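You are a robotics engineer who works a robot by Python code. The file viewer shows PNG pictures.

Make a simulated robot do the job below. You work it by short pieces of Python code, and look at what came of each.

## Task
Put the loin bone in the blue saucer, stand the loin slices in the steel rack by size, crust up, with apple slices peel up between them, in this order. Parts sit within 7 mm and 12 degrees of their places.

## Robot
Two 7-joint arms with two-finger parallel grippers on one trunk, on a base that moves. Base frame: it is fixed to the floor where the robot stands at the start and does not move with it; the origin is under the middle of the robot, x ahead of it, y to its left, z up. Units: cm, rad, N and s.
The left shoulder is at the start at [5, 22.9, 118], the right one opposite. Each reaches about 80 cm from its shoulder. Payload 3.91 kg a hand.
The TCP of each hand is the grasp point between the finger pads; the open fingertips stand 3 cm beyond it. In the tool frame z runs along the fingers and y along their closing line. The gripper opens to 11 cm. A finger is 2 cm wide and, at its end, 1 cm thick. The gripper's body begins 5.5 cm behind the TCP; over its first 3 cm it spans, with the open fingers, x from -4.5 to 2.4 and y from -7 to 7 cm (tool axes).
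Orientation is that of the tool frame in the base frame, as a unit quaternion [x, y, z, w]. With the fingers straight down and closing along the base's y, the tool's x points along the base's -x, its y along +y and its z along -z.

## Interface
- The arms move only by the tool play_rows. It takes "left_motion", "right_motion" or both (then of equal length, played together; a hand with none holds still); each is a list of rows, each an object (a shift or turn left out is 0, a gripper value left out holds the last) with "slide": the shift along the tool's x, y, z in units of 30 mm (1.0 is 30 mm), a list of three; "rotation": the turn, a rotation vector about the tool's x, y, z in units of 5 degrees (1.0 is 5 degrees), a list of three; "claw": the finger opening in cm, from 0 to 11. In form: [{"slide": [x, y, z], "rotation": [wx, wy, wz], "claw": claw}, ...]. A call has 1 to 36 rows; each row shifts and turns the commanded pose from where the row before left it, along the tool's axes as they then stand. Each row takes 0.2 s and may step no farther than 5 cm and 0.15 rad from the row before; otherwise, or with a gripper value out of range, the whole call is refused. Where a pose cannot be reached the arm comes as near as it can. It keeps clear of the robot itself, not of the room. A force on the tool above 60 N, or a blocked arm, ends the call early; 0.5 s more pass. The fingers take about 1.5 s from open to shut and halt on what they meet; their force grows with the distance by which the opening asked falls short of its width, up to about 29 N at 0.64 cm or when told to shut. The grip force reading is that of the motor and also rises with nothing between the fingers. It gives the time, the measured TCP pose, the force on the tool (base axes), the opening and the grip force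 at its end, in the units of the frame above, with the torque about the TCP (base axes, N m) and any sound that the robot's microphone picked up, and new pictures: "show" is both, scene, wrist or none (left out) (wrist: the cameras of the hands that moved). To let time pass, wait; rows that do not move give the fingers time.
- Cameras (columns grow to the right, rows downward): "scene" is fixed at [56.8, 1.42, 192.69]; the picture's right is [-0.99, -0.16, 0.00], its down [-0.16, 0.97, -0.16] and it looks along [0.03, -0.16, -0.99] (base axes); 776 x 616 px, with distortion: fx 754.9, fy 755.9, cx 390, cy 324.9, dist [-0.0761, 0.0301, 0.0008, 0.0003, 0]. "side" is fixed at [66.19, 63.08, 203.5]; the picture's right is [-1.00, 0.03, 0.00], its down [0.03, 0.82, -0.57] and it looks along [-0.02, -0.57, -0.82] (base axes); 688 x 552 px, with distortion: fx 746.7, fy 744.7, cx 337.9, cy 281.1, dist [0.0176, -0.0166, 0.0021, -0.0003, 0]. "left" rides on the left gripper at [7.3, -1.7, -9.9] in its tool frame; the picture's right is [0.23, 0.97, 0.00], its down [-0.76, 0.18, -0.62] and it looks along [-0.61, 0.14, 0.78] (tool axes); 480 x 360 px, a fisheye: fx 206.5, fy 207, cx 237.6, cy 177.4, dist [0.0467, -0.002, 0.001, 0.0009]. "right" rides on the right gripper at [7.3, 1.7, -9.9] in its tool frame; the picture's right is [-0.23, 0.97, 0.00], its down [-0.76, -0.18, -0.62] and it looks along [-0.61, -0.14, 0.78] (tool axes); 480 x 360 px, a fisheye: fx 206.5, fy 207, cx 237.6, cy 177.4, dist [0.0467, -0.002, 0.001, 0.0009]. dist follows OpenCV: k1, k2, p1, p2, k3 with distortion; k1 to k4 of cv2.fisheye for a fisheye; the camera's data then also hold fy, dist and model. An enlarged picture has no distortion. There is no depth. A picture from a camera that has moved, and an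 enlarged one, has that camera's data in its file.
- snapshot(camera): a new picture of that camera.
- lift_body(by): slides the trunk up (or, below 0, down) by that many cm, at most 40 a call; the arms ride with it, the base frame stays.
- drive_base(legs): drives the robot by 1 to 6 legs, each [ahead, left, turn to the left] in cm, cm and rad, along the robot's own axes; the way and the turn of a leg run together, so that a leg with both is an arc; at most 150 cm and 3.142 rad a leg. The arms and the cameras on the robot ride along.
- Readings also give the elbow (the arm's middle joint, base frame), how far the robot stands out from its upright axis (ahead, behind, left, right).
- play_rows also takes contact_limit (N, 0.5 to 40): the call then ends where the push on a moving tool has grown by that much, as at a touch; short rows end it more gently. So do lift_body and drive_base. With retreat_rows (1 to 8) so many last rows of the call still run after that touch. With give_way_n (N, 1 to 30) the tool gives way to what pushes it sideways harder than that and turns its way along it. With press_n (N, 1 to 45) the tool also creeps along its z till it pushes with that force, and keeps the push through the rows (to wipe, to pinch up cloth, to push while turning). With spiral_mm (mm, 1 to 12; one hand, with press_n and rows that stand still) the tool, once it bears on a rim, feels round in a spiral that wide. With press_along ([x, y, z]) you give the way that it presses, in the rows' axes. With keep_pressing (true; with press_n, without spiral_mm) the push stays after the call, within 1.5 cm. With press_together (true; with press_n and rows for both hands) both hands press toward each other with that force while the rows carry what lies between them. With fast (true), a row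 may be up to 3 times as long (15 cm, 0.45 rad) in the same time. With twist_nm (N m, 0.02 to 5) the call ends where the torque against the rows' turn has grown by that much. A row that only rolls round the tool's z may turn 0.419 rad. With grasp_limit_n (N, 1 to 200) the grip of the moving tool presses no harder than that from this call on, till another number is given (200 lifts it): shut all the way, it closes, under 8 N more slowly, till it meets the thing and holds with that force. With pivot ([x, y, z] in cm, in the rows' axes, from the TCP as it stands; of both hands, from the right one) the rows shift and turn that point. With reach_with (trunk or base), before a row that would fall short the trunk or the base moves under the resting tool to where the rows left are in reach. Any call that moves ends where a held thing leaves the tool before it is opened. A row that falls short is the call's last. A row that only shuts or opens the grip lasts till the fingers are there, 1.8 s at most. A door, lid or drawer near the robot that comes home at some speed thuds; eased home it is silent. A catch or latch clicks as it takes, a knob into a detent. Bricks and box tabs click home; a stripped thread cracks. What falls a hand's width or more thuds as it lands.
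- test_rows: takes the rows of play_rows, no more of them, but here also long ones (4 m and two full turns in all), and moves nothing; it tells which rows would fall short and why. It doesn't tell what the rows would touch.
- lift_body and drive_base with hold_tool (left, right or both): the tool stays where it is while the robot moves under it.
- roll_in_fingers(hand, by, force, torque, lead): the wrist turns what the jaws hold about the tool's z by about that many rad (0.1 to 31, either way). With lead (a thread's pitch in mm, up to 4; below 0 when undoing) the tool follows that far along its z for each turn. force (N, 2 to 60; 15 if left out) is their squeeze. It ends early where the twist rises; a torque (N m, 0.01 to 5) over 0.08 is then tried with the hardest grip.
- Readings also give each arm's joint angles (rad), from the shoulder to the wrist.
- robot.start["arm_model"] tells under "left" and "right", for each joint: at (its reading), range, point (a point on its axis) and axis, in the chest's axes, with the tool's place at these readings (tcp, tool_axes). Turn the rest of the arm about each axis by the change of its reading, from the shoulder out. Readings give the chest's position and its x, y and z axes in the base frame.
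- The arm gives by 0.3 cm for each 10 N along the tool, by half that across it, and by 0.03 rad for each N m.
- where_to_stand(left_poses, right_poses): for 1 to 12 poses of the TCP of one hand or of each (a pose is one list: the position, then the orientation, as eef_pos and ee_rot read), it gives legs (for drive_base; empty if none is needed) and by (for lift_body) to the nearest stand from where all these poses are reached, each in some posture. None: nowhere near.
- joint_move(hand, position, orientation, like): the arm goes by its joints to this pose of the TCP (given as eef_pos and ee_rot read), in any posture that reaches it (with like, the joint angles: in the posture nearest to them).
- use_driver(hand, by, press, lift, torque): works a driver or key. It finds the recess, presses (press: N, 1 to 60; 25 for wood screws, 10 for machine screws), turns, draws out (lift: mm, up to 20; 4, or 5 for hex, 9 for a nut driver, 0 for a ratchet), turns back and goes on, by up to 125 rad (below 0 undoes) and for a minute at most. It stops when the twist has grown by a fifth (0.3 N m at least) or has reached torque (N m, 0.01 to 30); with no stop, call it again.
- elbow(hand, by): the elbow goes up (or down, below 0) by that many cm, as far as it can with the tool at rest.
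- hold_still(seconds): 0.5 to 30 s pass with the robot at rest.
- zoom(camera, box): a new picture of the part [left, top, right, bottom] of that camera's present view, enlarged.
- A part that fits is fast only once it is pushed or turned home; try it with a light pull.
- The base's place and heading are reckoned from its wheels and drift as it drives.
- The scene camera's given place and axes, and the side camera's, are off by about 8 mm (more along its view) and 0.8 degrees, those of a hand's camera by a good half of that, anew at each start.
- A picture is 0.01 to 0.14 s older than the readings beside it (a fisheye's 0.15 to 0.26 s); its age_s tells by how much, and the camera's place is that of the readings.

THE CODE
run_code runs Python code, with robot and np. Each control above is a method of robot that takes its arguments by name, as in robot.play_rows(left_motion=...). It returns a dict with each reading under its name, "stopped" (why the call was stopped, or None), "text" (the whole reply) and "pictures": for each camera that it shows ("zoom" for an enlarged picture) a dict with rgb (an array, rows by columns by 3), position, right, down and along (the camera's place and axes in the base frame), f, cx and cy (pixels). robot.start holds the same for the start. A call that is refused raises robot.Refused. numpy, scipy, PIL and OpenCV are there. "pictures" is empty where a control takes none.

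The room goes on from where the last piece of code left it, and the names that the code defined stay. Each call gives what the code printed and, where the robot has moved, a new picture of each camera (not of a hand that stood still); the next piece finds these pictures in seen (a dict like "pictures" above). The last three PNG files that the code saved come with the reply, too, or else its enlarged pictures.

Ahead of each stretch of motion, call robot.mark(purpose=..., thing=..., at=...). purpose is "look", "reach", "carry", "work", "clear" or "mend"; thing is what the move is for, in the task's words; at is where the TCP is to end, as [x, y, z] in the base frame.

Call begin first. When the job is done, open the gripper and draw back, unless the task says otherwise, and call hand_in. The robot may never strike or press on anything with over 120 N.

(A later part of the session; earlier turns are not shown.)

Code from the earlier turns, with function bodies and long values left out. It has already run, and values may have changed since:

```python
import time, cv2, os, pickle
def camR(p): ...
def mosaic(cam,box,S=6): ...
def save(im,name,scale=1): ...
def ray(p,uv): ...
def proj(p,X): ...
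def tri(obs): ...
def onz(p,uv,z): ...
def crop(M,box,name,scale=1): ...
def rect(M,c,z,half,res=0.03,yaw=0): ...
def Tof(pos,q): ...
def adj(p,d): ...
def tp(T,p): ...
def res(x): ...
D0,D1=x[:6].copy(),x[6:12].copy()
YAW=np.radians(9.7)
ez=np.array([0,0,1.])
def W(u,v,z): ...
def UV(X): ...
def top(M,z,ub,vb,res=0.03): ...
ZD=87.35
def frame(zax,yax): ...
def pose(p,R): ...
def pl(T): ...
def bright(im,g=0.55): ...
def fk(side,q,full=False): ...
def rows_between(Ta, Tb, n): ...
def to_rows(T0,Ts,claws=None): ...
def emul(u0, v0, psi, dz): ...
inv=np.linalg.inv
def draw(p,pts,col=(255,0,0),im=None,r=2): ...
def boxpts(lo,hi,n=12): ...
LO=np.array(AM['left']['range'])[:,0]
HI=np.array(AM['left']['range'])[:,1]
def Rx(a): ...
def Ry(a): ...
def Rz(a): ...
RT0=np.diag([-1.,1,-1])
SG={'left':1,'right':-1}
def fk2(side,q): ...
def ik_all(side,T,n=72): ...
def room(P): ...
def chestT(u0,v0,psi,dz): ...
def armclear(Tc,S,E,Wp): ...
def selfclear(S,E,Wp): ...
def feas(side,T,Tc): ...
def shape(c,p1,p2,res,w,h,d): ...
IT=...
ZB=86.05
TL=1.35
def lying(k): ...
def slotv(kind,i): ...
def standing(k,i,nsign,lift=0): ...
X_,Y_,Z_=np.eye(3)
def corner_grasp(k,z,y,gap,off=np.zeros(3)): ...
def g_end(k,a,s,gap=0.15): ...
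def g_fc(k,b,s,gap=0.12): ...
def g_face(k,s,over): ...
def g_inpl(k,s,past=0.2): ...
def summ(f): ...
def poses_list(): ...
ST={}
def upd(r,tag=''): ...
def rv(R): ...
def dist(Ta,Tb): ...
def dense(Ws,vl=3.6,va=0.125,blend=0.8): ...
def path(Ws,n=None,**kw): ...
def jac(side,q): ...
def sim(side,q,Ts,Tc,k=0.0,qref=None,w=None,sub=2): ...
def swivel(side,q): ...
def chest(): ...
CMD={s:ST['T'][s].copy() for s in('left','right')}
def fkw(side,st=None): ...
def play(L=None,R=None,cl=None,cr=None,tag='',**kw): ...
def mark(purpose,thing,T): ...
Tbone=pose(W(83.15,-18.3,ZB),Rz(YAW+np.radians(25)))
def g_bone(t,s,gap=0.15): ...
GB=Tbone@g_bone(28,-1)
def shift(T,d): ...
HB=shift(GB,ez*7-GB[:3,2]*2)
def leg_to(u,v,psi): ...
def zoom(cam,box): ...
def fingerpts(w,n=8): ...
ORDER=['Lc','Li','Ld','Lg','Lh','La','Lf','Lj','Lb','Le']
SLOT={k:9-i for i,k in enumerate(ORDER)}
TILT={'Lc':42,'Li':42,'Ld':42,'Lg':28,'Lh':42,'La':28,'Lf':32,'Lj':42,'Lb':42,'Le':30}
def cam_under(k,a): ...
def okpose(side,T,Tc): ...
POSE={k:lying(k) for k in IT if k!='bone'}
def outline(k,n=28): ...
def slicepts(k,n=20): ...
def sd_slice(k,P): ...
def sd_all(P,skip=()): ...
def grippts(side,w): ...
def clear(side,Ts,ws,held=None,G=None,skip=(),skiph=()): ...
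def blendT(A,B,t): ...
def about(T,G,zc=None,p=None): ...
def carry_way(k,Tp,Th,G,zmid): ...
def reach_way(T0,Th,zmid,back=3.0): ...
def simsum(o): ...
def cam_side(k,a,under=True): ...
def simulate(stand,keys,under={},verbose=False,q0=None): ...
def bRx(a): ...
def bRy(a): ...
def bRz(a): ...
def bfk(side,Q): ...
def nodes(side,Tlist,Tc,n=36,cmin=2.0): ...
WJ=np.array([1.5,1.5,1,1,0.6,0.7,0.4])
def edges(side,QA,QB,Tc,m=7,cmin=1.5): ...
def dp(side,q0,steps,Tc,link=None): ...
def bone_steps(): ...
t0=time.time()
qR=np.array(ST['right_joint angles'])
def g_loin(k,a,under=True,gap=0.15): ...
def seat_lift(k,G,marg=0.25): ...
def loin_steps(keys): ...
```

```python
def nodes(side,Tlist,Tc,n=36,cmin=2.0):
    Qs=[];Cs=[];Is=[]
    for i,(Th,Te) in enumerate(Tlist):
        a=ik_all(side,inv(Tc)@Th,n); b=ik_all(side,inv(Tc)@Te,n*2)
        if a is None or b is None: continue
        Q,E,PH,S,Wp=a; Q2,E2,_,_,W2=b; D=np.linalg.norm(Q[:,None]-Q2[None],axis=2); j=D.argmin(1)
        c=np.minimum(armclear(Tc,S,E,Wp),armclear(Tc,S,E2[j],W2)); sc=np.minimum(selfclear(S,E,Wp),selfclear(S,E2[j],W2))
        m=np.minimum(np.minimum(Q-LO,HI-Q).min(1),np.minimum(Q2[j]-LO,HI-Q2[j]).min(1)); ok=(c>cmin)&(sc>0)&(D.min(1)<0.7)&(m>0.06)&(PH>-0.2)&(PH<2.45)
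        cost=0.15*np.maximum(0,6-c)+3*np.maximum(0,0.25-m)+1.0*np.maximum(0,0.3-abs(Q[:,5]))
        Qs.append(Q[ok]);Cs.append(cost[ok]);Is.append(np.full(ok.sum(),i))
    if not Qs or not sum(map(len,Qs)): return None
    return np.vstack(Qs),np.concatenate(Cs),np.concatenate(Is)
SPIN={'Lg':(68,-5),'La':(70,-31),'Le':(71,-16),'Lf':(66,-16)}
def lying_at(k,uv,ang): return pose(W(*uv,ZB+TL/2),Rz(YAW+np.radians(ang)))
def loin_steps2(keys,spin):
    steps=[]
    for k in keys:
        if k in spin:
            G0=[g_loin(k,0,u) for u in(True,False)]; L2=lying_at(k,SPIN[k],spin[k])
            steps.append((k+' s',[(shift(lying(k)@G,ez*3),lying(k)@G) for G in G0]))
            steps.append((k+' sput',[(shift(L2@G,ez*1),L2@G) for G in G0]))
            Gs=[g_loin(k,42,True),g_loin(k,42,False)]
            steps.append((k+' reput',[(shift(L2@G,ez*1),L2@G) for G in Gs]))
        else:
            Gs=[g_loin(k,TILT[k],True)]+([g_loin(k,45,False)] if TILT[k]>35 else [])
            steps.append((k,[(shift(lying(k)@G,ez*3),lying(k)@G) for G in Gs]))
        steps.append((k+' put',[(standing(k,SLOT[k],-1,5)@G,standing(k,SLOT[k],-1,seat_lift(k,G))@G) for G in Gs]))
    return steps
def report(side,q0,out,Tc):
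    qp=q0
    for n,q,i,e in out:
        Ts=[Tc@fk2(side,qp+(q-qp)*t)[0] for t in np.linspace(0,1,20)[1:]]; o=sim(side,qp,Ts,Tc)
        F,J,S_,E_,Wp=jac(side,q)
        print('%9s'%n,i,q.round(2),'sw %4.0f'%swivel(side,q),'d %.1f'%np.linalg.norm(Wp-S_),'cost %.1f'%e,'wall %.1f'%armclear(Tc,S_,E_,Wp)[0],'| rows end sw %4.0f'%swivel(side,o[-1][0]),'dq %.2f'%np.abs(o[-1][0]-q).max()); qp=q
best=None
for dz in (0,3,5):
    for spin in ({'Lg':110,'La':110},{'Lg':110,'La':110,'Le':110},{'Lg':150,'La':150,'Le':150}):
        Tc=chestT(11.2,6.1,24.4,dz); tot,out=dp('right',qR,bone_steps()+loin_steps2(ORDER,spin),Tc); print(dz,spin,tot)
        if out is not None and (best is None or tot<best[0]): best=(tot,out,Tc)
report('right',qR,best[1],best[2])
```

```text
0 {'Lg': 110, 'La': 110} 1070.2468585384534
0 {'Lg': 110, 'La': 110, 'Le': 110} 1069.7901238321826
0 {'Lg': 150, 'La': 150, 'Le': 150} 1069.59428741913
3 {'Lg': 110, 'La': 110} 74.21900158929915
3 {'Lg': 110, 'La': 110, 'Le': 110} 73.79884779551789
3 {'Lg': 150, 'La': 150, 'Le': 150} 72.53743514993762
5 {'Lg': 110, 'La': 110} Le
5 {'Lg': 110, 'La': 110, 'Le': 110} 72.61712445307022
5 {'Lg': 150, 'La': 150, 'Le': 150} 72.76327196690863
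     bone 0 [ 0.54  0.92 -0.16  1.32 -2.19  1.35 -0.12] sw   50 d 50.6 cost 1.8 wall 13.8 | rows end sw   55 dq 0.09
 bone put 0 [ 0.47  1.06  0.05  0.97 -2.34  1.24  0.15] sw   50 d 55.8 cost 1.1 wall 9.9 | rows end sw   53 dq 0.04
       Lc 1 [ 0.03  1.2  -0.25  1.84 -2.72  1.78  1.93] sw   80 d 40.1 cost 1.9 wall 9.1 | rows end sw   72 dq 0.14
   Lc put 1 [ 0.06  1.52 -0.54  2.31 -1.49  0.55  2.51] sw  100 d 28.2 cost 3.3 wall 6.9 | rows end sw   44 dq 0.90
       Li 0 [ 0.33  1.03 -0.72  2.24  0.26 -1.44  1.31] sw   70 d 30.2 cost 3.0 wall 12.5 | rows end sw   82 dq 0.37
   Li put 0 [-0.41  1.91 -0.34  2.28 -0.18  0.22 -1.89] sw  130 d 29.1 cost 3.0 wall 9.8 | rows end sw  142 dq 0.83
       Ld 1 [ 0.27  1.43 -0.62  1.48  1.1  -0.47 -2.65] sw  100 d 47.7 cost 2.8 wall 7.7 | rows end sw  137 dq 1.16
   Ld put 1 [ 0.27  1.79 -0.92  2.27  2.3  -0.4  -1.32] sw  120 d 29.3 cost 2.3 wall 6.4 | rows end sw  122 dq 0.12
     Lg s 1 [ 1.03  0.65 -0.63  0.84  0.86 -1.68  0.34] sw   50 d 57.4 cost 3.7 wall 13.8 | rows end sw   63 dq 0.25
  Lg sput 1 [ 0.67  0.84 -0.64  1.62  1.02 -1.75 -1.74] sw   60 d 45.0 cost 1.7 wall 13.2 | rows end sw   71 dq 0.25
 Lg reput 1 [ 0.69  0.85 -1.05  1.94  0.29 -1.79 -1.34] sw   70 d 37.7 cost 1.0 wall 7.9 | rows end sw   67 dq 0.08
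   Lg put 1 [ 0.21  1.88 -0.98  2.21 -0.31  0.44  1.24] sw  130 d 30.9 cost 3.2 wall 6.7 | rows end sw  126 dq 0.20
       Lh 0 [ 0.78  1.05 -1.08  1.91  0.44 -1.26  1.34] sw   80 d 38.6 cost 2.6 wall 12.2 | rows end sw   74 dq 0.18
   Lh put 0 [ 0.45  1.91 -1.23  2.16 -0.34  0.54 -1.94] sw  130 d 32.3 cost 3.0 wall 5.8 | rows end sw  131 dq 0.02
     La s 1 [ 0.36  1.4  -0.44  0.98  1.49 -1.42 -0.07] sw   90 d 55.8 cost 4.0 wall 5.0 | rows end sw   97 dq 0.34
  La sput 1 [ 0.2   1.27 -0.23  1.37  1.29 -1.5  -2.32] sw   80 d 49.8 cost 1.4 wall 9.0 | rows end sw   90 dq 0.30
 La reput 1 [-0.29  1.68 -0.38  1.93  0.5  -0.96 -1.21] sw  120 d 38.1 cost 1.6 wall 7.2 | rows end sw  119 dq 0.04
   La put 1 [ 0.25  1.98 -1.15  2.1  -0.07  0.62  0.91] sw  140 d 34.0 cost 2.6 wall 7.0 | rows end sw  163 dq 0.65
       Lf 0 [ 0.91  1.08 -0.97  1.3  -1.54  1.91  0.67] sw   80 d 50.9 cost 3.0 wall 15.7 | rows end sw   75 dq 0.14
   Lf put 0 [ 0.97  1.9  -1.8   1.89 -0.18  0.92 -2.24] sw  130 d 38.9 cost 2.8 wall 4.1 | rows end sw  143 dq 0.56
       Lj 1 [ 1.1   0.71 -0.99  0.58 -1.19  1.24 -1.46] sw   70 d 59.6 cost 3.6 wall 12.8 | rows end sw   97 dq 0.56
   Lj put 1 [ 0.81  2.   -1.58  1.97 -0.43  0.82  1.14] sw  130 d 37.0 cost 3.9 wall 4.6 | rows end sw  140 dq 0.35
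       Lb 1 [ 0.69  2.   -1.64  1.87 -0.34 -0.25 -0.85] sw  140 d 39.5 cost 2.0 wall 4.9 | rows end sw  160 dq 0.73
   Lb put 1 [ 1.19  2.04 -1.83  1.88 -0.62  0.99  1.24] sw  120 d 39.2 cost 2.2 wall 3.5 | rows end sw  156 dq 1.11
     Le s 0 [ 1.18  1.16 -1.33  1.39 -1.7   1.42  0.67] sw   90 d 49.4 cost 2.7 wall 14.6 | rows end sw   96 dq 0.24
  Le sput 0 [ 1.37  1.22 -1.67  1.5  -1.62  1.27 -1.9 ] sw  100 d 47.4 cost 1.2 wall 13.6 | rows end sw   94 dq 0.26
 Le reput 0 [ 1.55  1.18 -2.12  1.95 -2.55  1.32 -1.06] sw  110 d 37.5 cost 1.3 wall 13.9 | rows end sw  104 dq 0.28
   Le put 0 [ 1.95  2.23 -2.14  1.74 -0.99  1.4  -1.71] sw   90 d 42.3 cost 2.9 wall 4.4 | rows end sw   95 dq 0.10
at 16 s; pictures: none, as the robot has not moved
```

```python
def rotZ(G,deg): return pose([0,0,0],Rz(np.radians(deg)))@G
def bestnode(side,Tlist,Tc,swmax=135):
    b=None
    for i,T in enumerate(Tlist):
        f=feas(side,T,Tc)
        if f is None: continue
        Q,E,PH,c,d=f; m=np.minimum(Q-LO,HI-Q)[:,[0,1,2,4,5,6]].min(1); ok=(PH>-0.3)&(PH<np.radians(swmax))
        if not ok.any(): continue
        sc=np.minimum(np.minimum(c/4,m/0.15),(61.1-d)/1.5); sc[~ok]=-9; j=sc.argmax()
        if b is None or sc[j]>b[0]: b=(sc[j],i,Q[j],np.degrees(PH[j]),d,c[j])
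    return b
def tasksA():
    Tk=[]
    for k in('Lc','Li','Ld','Lh','Lb'):
        Gs=[g_loin(k,45,u) for u in(True,False)]
        Tk+=[('right',k,[lying(k)@G for G in Gs]),('right',k+'p',[standing(k,SLOT[k],-1,2)@G for G in Gs])]
    for k in('Lg','La','Lf','Le'):
        Tk+=[('right',k,[lying(k)@rotZ(g_loin(k,a,u),y) for a in(-20,-35,-50) for u in(True,False) for y in((0,15) if k=='Lg' else (0,))])]
    Tk+=[('right','Lj',[lying('Lj')@rotZ(g_loin('Lj',a,False),-48) for a in(35,45)])]
    for k in('Lg','Lj','Le'): Tk+=[('left',k+'p',[standing(k,SLOT[k],-1,0.5)@rotZ(g_face(k,s,1.5),y) for s in(1,-1) for y in(0,-15,15)])]
    Tk+=[('right','bone',[Tbone@g_bone(45,s) for s in(1,-1)]),('right','saucer',[pose(W(83.4,-41.4,ZB+0.6),Rz(YAW+np.radians(-10)))@g_bone(45,s) for s in(1,-1)])]
    Tk+=[('right','Aa',[lying('Aa')@g_fc('Aa',18,s) for s in(1,-1)]),('right','Ab',[lying('Ab')@g_fc('Ab',0.01,s) for s in(1,-1)]),('right','Ac',[lying('Ac')@g_fc('Ac',0.01,s) for s in(1,-1)])]
    Tk+=[('left','A0p',[standing('Aa',0,-1,2)@rotZ(g_inpl('Aa',s),y) for s in(1,-1) for y in(0,)])]
    return Tk
TkA=tasksA(); res_=[]
for psi in(-10,-5,0,5):
    for v0 in(-12,-9,-6,-3):
        sc={}
        for dz in(-6,0,6):
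            Tc=chestT(11,v0,psi,dz); sc[dz]={n:(lambda b:-9 if b is None else b[0])(bestnode(s,Tl,Tc)) for s,n,Tl in TkA}
        bs={n:max(sc[dz][n] for dz in sc) for n in sc[0]}; w=sorted(bs.items(),key=lambda a:a[1])[:4]
        res_.append((-w[0][1],psi,v0,[(n,round(float(v),1)) for n,v in w],[(n,round(float(v),1)) for n,v in sorted(sc[0].items(),key=lambda a:a[1])[:4]]))
for r_ in sorted(res_)[:10]: print(r_[1:])
```

```text
(0, -9, [('Ac', -0.0), ('Lj', 0.2), ('Ab', 0.4), ('Lep', 0.8)], [('Lj', -9.0), ('Aa', -2.4), ('Ac', -1.6), ('Ab', -1.3)])
(5, -12, [('Ac', -0.6), ('Ab', 0.1), ('Lj', 0.7), ('Lep', 0.8)], [('Lj', -9.0), ('Aa', -3.2), ('Ac', -2.2), ('Ab', -1.8)])
(-10, -12, [('Lj', -9.0), ('Ac', -0.2), ('Lh', 0.4), ('Ab', 0.4)], [('Lh', -9.0), ('Lj', -9.0), ('Aa', -3.0), ('Ac', -2.1)])
(-10, -9, [('Lj', -9.0), ('Ac', 0.2), ('Ab', 0.6), ('Aa', 1.1)], [('Lj', -9.0), ('Aa', -2.4), ('Ac', -1.5), ('Ab', -0.5)])
(-10, -6, [('Lj', -9.0), ('Ac', 0.5), ('Ab', 0.9), ('Aa', 1.2)], [('Lj', -9.0), ('Aa', -1.5), ('Ac', -1.0), ('Ab', 0.1)])
(-10, -3, [('Lj', -9.0), ('Ac', 0.7), ('Lep', 0.8), ('Ab', 0.9)], [('Lj', -9.0), ('Ac', 0.0), ('Aa', 0.3), ('Ab', 0.4)])
(-5, -12, [('Lj', -9.0), ('Ac', -0.3), ('Ab', 0.4), ('Aa', 0.8)], [('Lj', -9.0), ('Aa', -3.0), ('Ac', -2.2), ('Ab', -1.4)])
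(-5, -9, [('Lj', -9.0), ('Ac', 0.2), ('Ab', 0.5), ('Aa', 1.0)], [('Lj', -9.0), ('Aa', -2.5), ('Ac', -1.6), ('Ab', -0.9)])
(-5, -6, [('Lj', -9.0), ('Ac', 0.4), ('Ab', 0.7), ('Lep', 0.8)], [('Lj', -9.0), ('Aa', -1.5), ('Ac', -1.0), ('Ab', -0.3)])
(-5, -3, [('Lep', -9.0), ('Lj', 0.1), ('A0p', 0.3), ('Ac', 0.7)], [('Lj', -9.0), ('Lep', -9.0), ('Ac', -0.4), ('Aa', 0.2)])
at 16 s; pictures: none, as the robot has not moved
```

```python
def simf(side,q,Ts,Tc):
    q=np.array(q,float); Ci=inv(Tc); Q=[]; err=0
    for T in Ts:
        G=Ci@T
        for it in range(3):
            F,J,S,E,Wp=jac(side,q); Rr=G[:3,:3]@F[:3,:3].T; e=np.r_[(G[:3,3]-F[:3,3])/100,0.5*np.array([Rr[2,1]-Rr[1,2],Rr[0,2]-Rr[2,0],Rr[1,0]-Rr[0,1]])]
            dq=J.T@np.linalg.solve(J@J.T+1e-5*np.eye(6),e); q=q+dq*min(1,0.3/(np.abs(dq).max()+1e-9))
        Q.append(q.copy()); err=max(err,np.abs(e).max())
    return np.array(Q),err
def pathcost(side,q0,Q,err,Tc):
    m=np.minimum(Q-LO,HI-Q).min(); d=np.diff(np.vstack([q0,Q]),axis=0); S,E,Wp,P,R=bfk(side,Q); c=armclear(Tc,S,E,Wp).min()
    return np.sqrt(((d*WJ)**2).sum(1)).sum()+60*max(0,0.12-m)+300*max(0,err-0.01)+10*max(0,np.abs(d).max()-0.3)+2*max(0,2.5-c),m,c,np.abs(d).max()
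def beam(stand,keys,starts,T0,spin={},width=12):
    Tc=chestT(*stand); B=[(0,q,T0,[('start',q.round(2))]) for q in starts]
    for k in keys:
        NB=[]
        for c0,q,T,h in B:
            opts=[]
            if k in spin:
                for u0 in(True,False):
                    for ang in(110,180,250):
                        G0=g_loin(k,0,u0); L2=lying_at(k,SPIN[k],ang); G=g_loin(k,42,u0)
                        opts.append(((u0,ang),G,lying(k)@G0,[shift(lying(k)@G0,ez*2),blendT(shift(lying(k)@G0,ez*2.5),shift(L2@G0,ez*2.5),0.5) if ang!=180 else shift(lying_at(k,SPIN[k],90)@G0,ez*2.5),shift(L2@G0,ez*2),L2@G0,L2@G]))
            else:
                for u,a in(((True,42),(False,45)) if TILT[k]>35 else ((True,TILT[k]),)): G=g_loin(k,a,u); opts.append(((u,a),G,lying(k)@G,[]))
            for o,G,Tp,extra in opts:
                Tq=standing(k,SLOT[k],-1,3.4)@G; Te=standing(k,SLOT[k],-1,seat_lift(k,G))@G; Tl=extra[-1] if extra else Tp
                Ts=path(reach_way(T,shift(Tp,ez*3),99)+[Tp],vl=5,va=0.2)+(path([Tp]+extra,vl=5,va=0.2) if extra else [])+path(carry_way(k,Tl,Tq,G,95)+[Te],vl=5,va=0.2)
                Q,err=simf('right',q,Ts,Tc); c,m,cl,st_=pathcost('right',q,Q,err,Tc)
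                NB.append((c0+c,Q[-1],Te,h+[(k,o,round(c,1),'m %.2f c %.1f st %.2f sw %.0f'%(m,cl,st_,swivel('right',Q[-1])),Q[-1].round(2))]))
        NB.sort(key=lambda a:a[0]); B=NB[:width]
    return B[0]
t0=time.time()
for stand in[(11.2,6.1,24.4,5),(11.2,6.1,24.4,0)]:
    Tc=chestT(*stand)
    T0=shift(pose(W(83.4,-41.4,ZB+0.6),Rz(YAW+np.radians(-25)))@g_bone(28,-1),ez*2)
    Q,E,PH,_,_=ik_all('right',inv(Tc)@T0,12); starts=[q for q,p in zip(Q,PH) if 0<p<2.2]
    b=beam(stand,['Lc','Li','Ld','Lh','Lj','Lb'],starts,T0); print(stand,round(b[0],1)); 
    for h in b[3]: print('   ',*h)
print(time.time()-t0)
```

```text
(11.2, 6.1, 24.4, 5) 31.4
    start [ 1.51  1.27 -2.08  0.9   1.64 -0.69 -2.53]
    Lc (False, 45) 5.0 m 0.17 c 5.5 st 0.41 sw 116 [ 1.63  1.38 -2.39  2.18  1.7  -0.22 -0.75]
    Li (True, 42) 7.0 m 0.11 c 6.1 st 0.49 sw 116 [ 1.46  1.52 -2.24  2.15  2.15 -0.29  1.84]
    Ld (True, 42) 4.2 m 0.23 c 5.0 st 0.17 sw 116 [ 1.57  1.62 -2.34  2.12  2.26 -0.39  1.67]
    Lh (True, 42) 4.3 m 0.24 c 4.0 st 0.21 sw 116 [ 1.58  1.81 -2.31  2.04  2.35 -0.61  1.47]
    Lj (True, 42) 6.8 m 0.26 c 3.4 st 0.23 sw 113 [ 1.67  1.99 -2.3   1.83  2.38 -0.94  1.28]
    Lb (True, 42) 4.1 m 0.28 c 3.3 st 0.31 sw 123 [ 1.42  1.94 -2.16  1.74  2.58 -0.95  1.09]
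(11.2, 6.1, 24.4, 0) 41.2
    start [ 0.51  1.12 -0.16  0.99 -2.31  1.22  0.43]
    Lc (True, 42) 3.6 m 0.22 c 5.9 st 0.26 sw 104 [ 0.4   1.52 -0.98  2.27 -1.39  0.43 -0.79]
    Li (True, 42) 9.0 m 0.04 c 6.2 st 0.20 sw 112 [ 0.34  1.64 -0.98  2.25 -1.06  0.38 -1.13]
    Ld (True, 42) 4.2 m 0.24 c 6.0 st 0.18 sw 120 [ 0.35  1.74 -1.06  2.23 -0.72  0.39 -1.5 ]
    Lh (True, 42) 9.6 m 0.11 c 6.0 st 0.43 sw 64 [-0.7   0.75  0.65  2.14 -1.43  1.36 -1.18]
    Lj (False, 45) 11.3 m 0.36 c 6.9 st 0.44 sw 149 [ 0.18  2.03 -1.22  1.96  0.02  0.75  0.74]
    Lb (False, 45) 3.5 m 0.23 c 6.5 st 0.26 sw 147 [ 0.36  2.01 -1.37  1.87 -0.08  0.85  0.79]
8.83428168296814
at 16 s; pictures: none, as the robot has not moved
```

```python
def bone_starts(Tc):
    out=[]
    for s in(1,-1):
        G=g_bone(28,s); Tp=Tbone@G; Th=shift(Tp,ez*6-Tp[:3,2]*2); Ts_=pose(W(83.4,-41.4,ZB+0.6),Rz(YAW+np.radians(-15)))@G
        Q,E,PH,_,_=ik_all('right',inv(Tc)@Th,18)
        for q,p in zip(Q,PH):
            if not 0<p<2.3: continue
            Ts=path([Th,Tp,shift(Tp,ez*5),shift(Ts_,ez*4),Ts_],vl=5,va=0.2); QQ,err=simf('right',q,Ts,Tc); c=pathcost('right',q,QQ,err,Tc)[0]
            out.append((c+np.linalg.norm((q-qR)*WJ),QQ[-1],Ts_,[('bone',s,q.round(2),round(np.degrees(p)),round(c,1))]))
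    return out
def beam2(stand,keys,B,spin,width=25):
    Tc=chestT(*stand)
    for k in keys:
        NB=[]
        for c0,q,T,h in B:
            opts=[]
            if k in spin:
                for u0 in(True,False):
                    for ang in(110,160,-110,-160):
                        G0=g_loin(k,0,u0); L2=lying_at(k,SPIN[k],ang); G=g_loin(k,42,u0)
                        opts.append((('spin',u0,ang),G,lying(k)@G0,[shift(lying(k)@G0,ez*2.5),shift(L2@G0,ez*2.5),L2@G0,L2@G]))
            if k not in('Lg','La'):
                for u,a in(((True,42),(False,45)) if TILT[k]>35 else ((True,TILT[k]),)): G=g_loin(k,a,u); opts.append(((u,a),G,lying(k)@G,[]))
            for o,G,Tp,extra in opts:
                Tq=standing(k,SLOT[k],-1,3.4)@G; Te=standing(k,SLOT[k],-1,seat_lift(k,G))@G; Tl=extra[-1] if extra else Tp
                Ts=path(reach_way(T,shift(Tp,ez*3),99)+[Tp],vl=5,va=0.2)+(path([Tp]+extra,vl=5,va=0.2) if extra else [])+path(carry_way(k,Tl,Tq,G,95)+[Te],vl=5,va=0.2)
                Q,err=simf('right',q,Ts,Tc); c,m,cl,st_=pathcost('right',q,Q,err,Tc); c+=3*bool(extra)
                NB.append((c0+c,Q[-1],Te,h+[(k,o,round(c,1),'m %.2f c %.1f st %.2f err %.3f sw %.0f'%(m,cl,st_,err,swivel('right',Q[-1])),Q[-1].round(2))]))
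        NB.sort(key=lambda a:a[0]); B=NB[:width]
    return B[0]
t0=time.time()
for stand in[(11.2,6.1,24.4,5),(11.2,6.1,24.4,3)]:
    b=beam2(stand,ORDER,bone_starts(chestT(*stand)),('Lg','La','Le','Lf'),20); print(stand,round(b[0],1)); 
    for h in b[3]: print('   ',*h)
print(time.time()-t0)
```

```text
(11.2, 6.1, 24.4, 5) 69.5
    bone 1 [ 1.44  1.29 -1.69  1.36  1.55 -0.83  0.08] 100 0.9
    Lc (False, 45) 3.7 m 0.28 c 5.6 st 0.23 err 0.000 sw 112 [ 1.39  1.41 -2.13  2.18  1.65 -0.28 -0.72]
    Li (False, 45) 3.8 m 0.21 c 6.6 st 0.21 err 0.000 sw 114 [ 1.42  1.52 -2.17  2.17  1.9  -0.32 -1.04]
    Ld (False, 45) 4.3 m 0.26 c 5.1 st 0.19 err 0.001 sw 115 [ 1.56  1.62 -2.3   2.15  2.06 -0.4  -1.26]
    Lg ('spin', True, -110) 10.3 m 0.15 c 4.4 st 0.27 err 0.001 sw 114 [ 1.68  1.74 -2.41  2.09  2.27 -0.52  1.59]
    Lh (True, 42) 4.3 m 0.16 c 4.0 st 0.21 err 0.000 sw 116 [ 1.57  1.8  -2.3   2.04  2.36 -0.6   1.46]
    La ('spin', False, 110) 9.1 m 0.12 c 3.6 st 0.23 err 0.000 sw 107 [ 1.84  1.97 -2.45  1.98  2.21 -0.81 -1.63]
    Lf ('spin', True, -160) 9.7 m 0.13 c 3.4 st 0.39 err 0.001 sw 112 [ 1.7   1.97 -2.34  1.91  2.33 -0.85  1.37]
    Lj (True, 42) 7.3 m 0.14 c 3.4 st 0.23 err 0.000 sw 104 [ 1.87  2.08 -2.38  1.83  2.23 -1.03  1.38]
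    Lb (True, 42) 3.6 m 0.20 c 3.3 st 0.23 err 0.000 sw 112 [ 1.69  2.03 -2.3   1.74  2.39 -1.04  1.22]
    Le ('spin', False, 110) 9.0 m 0.23 c 3.3 st 0.21 err 0.000 sw 101 [ 1.92  2.14 -2.34  1.64  2.23 -1.24 -1.88]
(11.2, 6.1, 24.4, 3) 65.3
    bone -1 [ 1.56  1.3  -1.78  1.38 -1.57  0.86  0.08] 100 0.9
    Lc (True, 42) 3.7 m 0.27 c 5.1 st 0.23 err 0.000 sw 112 [ 1.53  1.46 -2.24  2.21 -1.29  0.27 -0.91]
    Li (True, 42) 7.9 m 0.05 c 6.0 st 0.21 err 0.000 sw 112 [ 1.59  1.57 -2.3   2.19 -1.1   0.36 -1.17]
    Ld (False, 45) 4.4 m 0.27 c 4.0 st 0.33 err 0.000 sw 110 [ 1.62  1.68 -2.29  2.19 -1.16  0.48  1.98]
    Lg ('spin', True, 160) 10.1 m 0.21 c 4.1 st 0.27 err 0.000 sw 110 [ 1.71  1.8  -2.36  2.13 -0.97  0.59 -1.44]
    Lh (True, 42) 4.2 m 0.22 c 3.7 st 0.20 err 0.000 sw 111 [ 1.61  1.87 -2.26  2.08 -0.88  0.67 -1.57]
    La ('spin', True, 110) 8.8 m 0.32 c 3.3 st 0.22 err 0.000 sw 115 [ 1.48  1.9  -2.15  2.02 -0.77  0.74 -1.72]
    Lf (True, 30) 6.2 m 0.29 c 3.3 st 0.36 err 0.001 sw 123 [ 1.5   1.89 -2.27  1.81 -0.36  0.93 -2.16]
    Lj (False, 45) 6.5 m 0.17 c 3.4 st 0.29 err 0.000 sw 97 [ 1.9   2.15 -2.29  1.91 -1.05  1.11  1.53]
    Lb (False, 45) 3.4 m 0.28 c 3.3 st 0.18 err 0.000 sw 102 [ 1.79  2.12 -2.23  1.82 -0.95  1.13  1.41]
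    Le (True, 30) 6.8 m 0.18 c 2.8 st 0.30 err 0.000 sw 93 [ 2.11  2.21 -2.39  1.52 -0.83  1.45 -1.93]
108.58365488052368
at 16 s; pictures: none, as the robot has not moved
```

```python
OBS=[]
def fixedcam(cam): return adj(robot.start['pictures'][cam],D0 if cam=='scene' else D1)
def zoom_at(cam,X,S=6):
    c=fixedcam(cam); H,Wd=c['rgb'].shape[:2]; u,v=proj(c,X)[0]; w,h=Wd/S,H/S
    x0=np.clip(u-w/2,0,Wd-w); y0=np.clip(v-h/2,0,H-h)
    z=robot.zoom(camera=cam,box=[int(x0),int(y0),int(x0+w),int(y0+h)])['pictures']['zoom']; z['cam']=cam; return z
def record(side,tag,S=5,p=(0,0,-3.5)):
    T=ST['T'][side]; X=tp(T,p)[0]
    o=dict(tag=tag,side=side,T=T.copy(),F=fkw(side),C=CMD[side].copy(),w=ST[side+'_width'],scene=zoom_at('scene',X,S),sidec=zoom_at('side',X,S),wrist=robot.snapshot(camera=side)['pictures'][side],epoch=EPOCH)
    OBS.append(o); return o
EPOCH=1
CMD={s:ST['T'][s].copy() for s in('left','right')}
o=record('right','after drive2')
save(np.hstack([bright(o['scene']['rgb'],0.7),np.pad(bright(o['sidec']['rgb'],0.7),((0,616-o['sidec']['rgb'].shape[0]),(0,0),(0,0)))]),'a.png',1.3)
print(o['T'][:3,3],o['F'][:3,3])
```

```text
[ 62.85  22.67 105.04] [ 62.899  22.635 105.157]
at 16 s; pictures: a.png
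```

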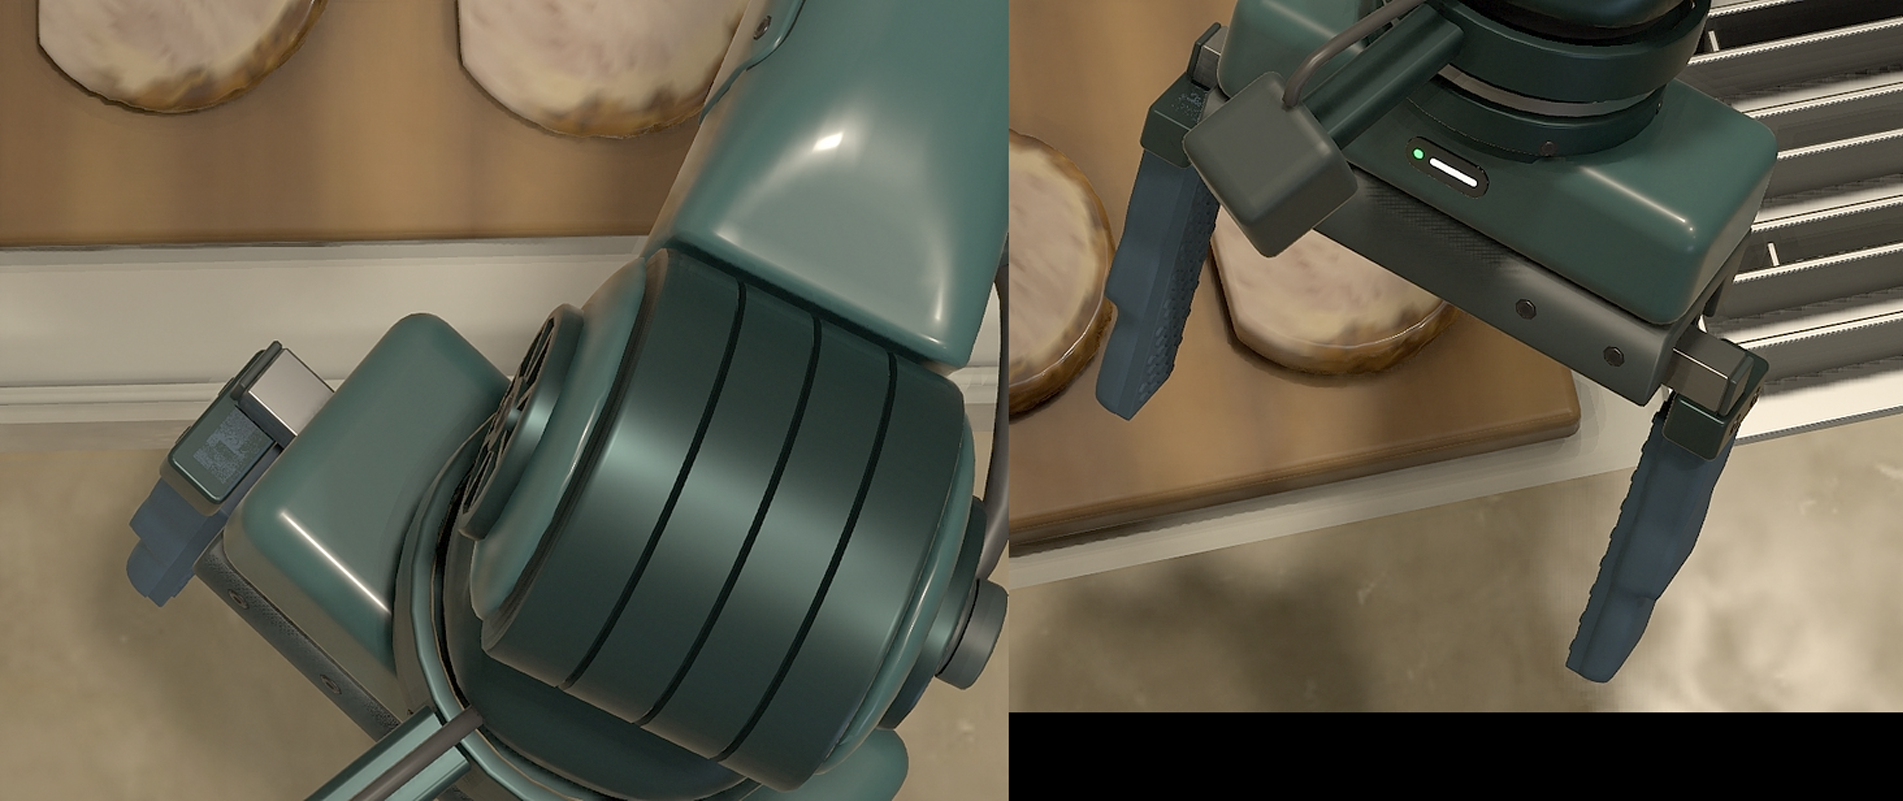

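```python
o['marks']={'scene':{'b+':(238/1.3,598/1.3),'a+':(330/1.3,684/1.3)},'sidec':{'a-':(1525/1.3-776,309/1.3),'b-':(1613/1.3-776,356/1.3),'led':(1418/1.3-776,154/1.3)}}
GBr=g_bone(28,-1); TpB=Tbone@GBr; ThB=shift(TpB,ez*5-TpB[:3,2]*2)
mark('reach','loin bone',ThB)
r=upd(robot.lift_body(by=-6.5,hold_tool='left'),'lower'); print(r['text'])
Tc=chest(); q0=np.array(ST['right_joint angles'])
Q,E,PH,_,_=ik_all('right',inv(Tc)@ThB); c=[i for i in range(len(Q)) if abs(np.degrees(PH[i])-100)<1 and Q[i][5]>0]; qB=Q[c[0]]; print(qB)
def jpath(side,q0,q1,n=20): return [chest()@fk2(side,q0+(q1-q0)*t)[0] for t in np.linspace(0,1,n)]
Ts=jpath('right',q0,qB); print(UV(np.array([T[:3,3] for T in Ts[::3]]))); print(clear('right',Ts,11))
```

```text
t: 17.4
left_eef_pos: [32.1, 44.47, 101.27]
left_ee_rot: [0.961, -0.162, 0.222, 0.036]
left_contact_force: [-0.6, -0.1, 0.0]
left_torque: [-0.02, -0.02, -0.02]
left_width: 11.0
left_finger_force: 0.0
left_joint angles: [1.674, 1.161, -1.801, 2.295, -1.742, 1.0, 0.248]
left_elbow: [-2.36, 60.91, 122.39]
right_eef_pos: [62.77, 22.64, 98.65]
right_ee_rot: [0.845, 0.476, 0.211, -0.119]
right_contact_force: [0.1, 0.3, 0.7]
right_torque: [-0.01, 0.02, 0.0]
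right_width: 11.02
right_finger_force: 0.0
right_joint angles: [0.705, 0.576, -0.6, 1.88, -2.361, 1.607, 0.3]
right_elbow: [51.38, -10.98, 102.02]
trunk travel left (down, up): [-43.2, 7.1]
robot x, y, heading: [9.94, 7.91, 0.593]
stands out: [56.6, 29.5, 56.8, 46.1]
chest position: [10.06, 7.91, 121.35]
chest axes: [[0.8296, 0.5583, 0.0], [-0.5583, 0.8296, 0.0001], [0.0, -0.0001, 1.0]]
stops so far: 1
[ 1.473  1.292 -1.719  1.369 -1.588  0.84   0.083]
[[ 65.626  11.6    98.768]
 [ 67.479  10.635  97.647]
 [ 69.946   7.99   96.495]
 [ 72.865   3.793  95.659]
 [ 75.919  -1.791  95.318]
 [ 78.706  -8.583  95.464]
 [ 80.804 -16.387  95.916]]
[((0.49, 10), 'room'), ((4.51, 13), 'Lh'), ((5.01, 13), 'Lg'), ((5.57, 19), 'Ld')]
at 17 s; pictures: scene, right, side
```

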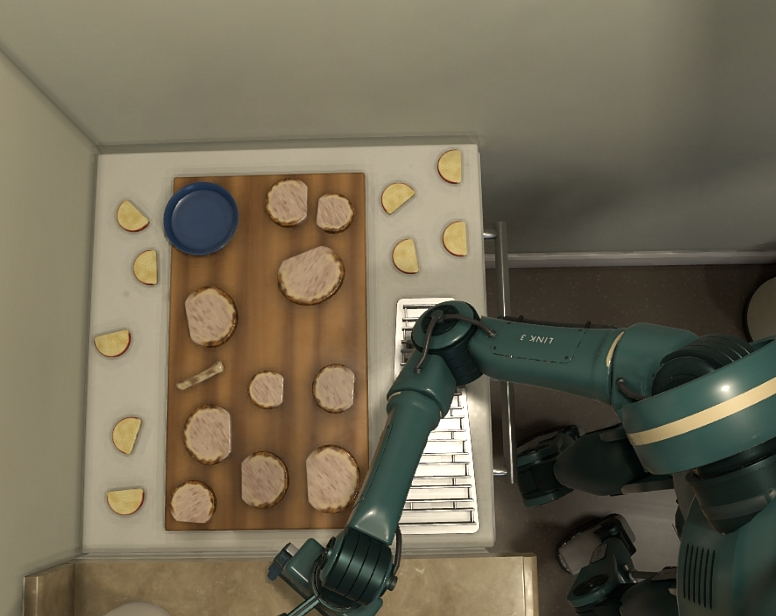

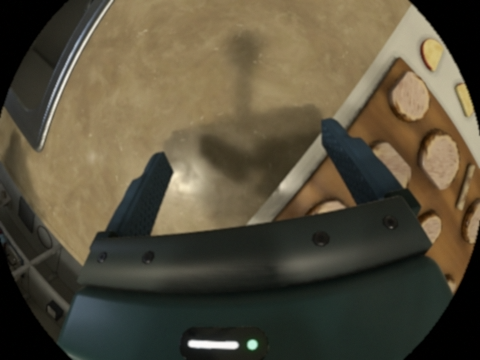

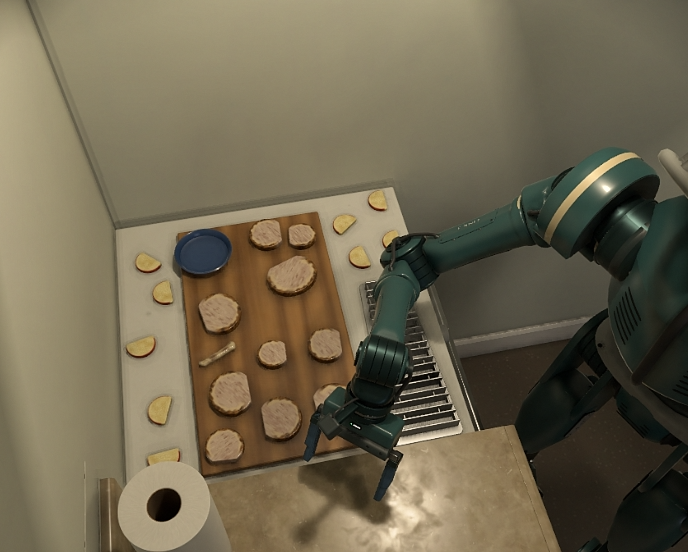

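```python
CMD={s:ST['T'][s].copy() for s in('left','right')}
o=record('right','lowered')
ThB=shift(TpB,ez*8.5-TpB[:3,2]*2)
def posture(side,T,sw,br=1):
    Q,E,PH,_,_=ik_all(side,inv(chest())@T,180); c=np.abs((np.degrees(PH)-sw+180)%360-180)+1000*(Q[:,5]*br<0)+1000*(Q[:,1]>np.pi/2)*(Q[:,0]<0); return Q[c.argmin()]
qB=posture('right',ThB,100); Ts=jpath('right',q0,qB); print(qB,clear('right',Ts,11))
def jmove(side,T,q,tag=''):
    p=pl(T); r=upd(robot.joint_move(hand=side,position=p[:3],orientation=p[3:],like=[float(a) for a in q]),tag); CMD[side]=T.copy(); m=ST['T'][side]
    print(side,'err',UV(m[:3,3]-T[:3,3]),np.degrees(rv(m[:3,:3]@T[:3,:3].T)).round(2),'fk',UV(fkw(side)[:3,3]-T[:3,3]),ST[side+'_joint angles'],'sw',round(swivel(side,ST[side+'_joint angles'])),'t',r['t'],r['stopped']); return r
mark('reach','loin bone',ThB)
r=jmove('right',ThB,qB,'over bone')
o=record('right','over bone')
def both(o,g=0.7): return np.hstack([bright(o['scene']['rgb'],g),np.pad(bright(o['sidec']['rgb'],g),((0,616-o['sidec']['rgb'].shape[0]),(0,0),(0,0)))])
save(both(OBS[-2]),'a.png',1.3); save(both(o),'b.png',1.3)
```

```text
[ 1.689  1.304 -1.884  1.396 -1.545  0.893  0.085] [((2.52, 9), 'room'), ((7.21, 13), 'Lh'), ((8.05, 10), 'Lj'), ((8.06, 12), 'Lg')]
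right err [ 0.015 -0.11   0.046] [0.2  0.28 0.27] fk [-0.029  0.068 -0.004] [1.593, 1.316, -1.763, 1.395, -1.566, 0.918, 0.072] sw 98 t 20.1 None
at 20 s; pictures: scene, right, side, a.png, b.png
```

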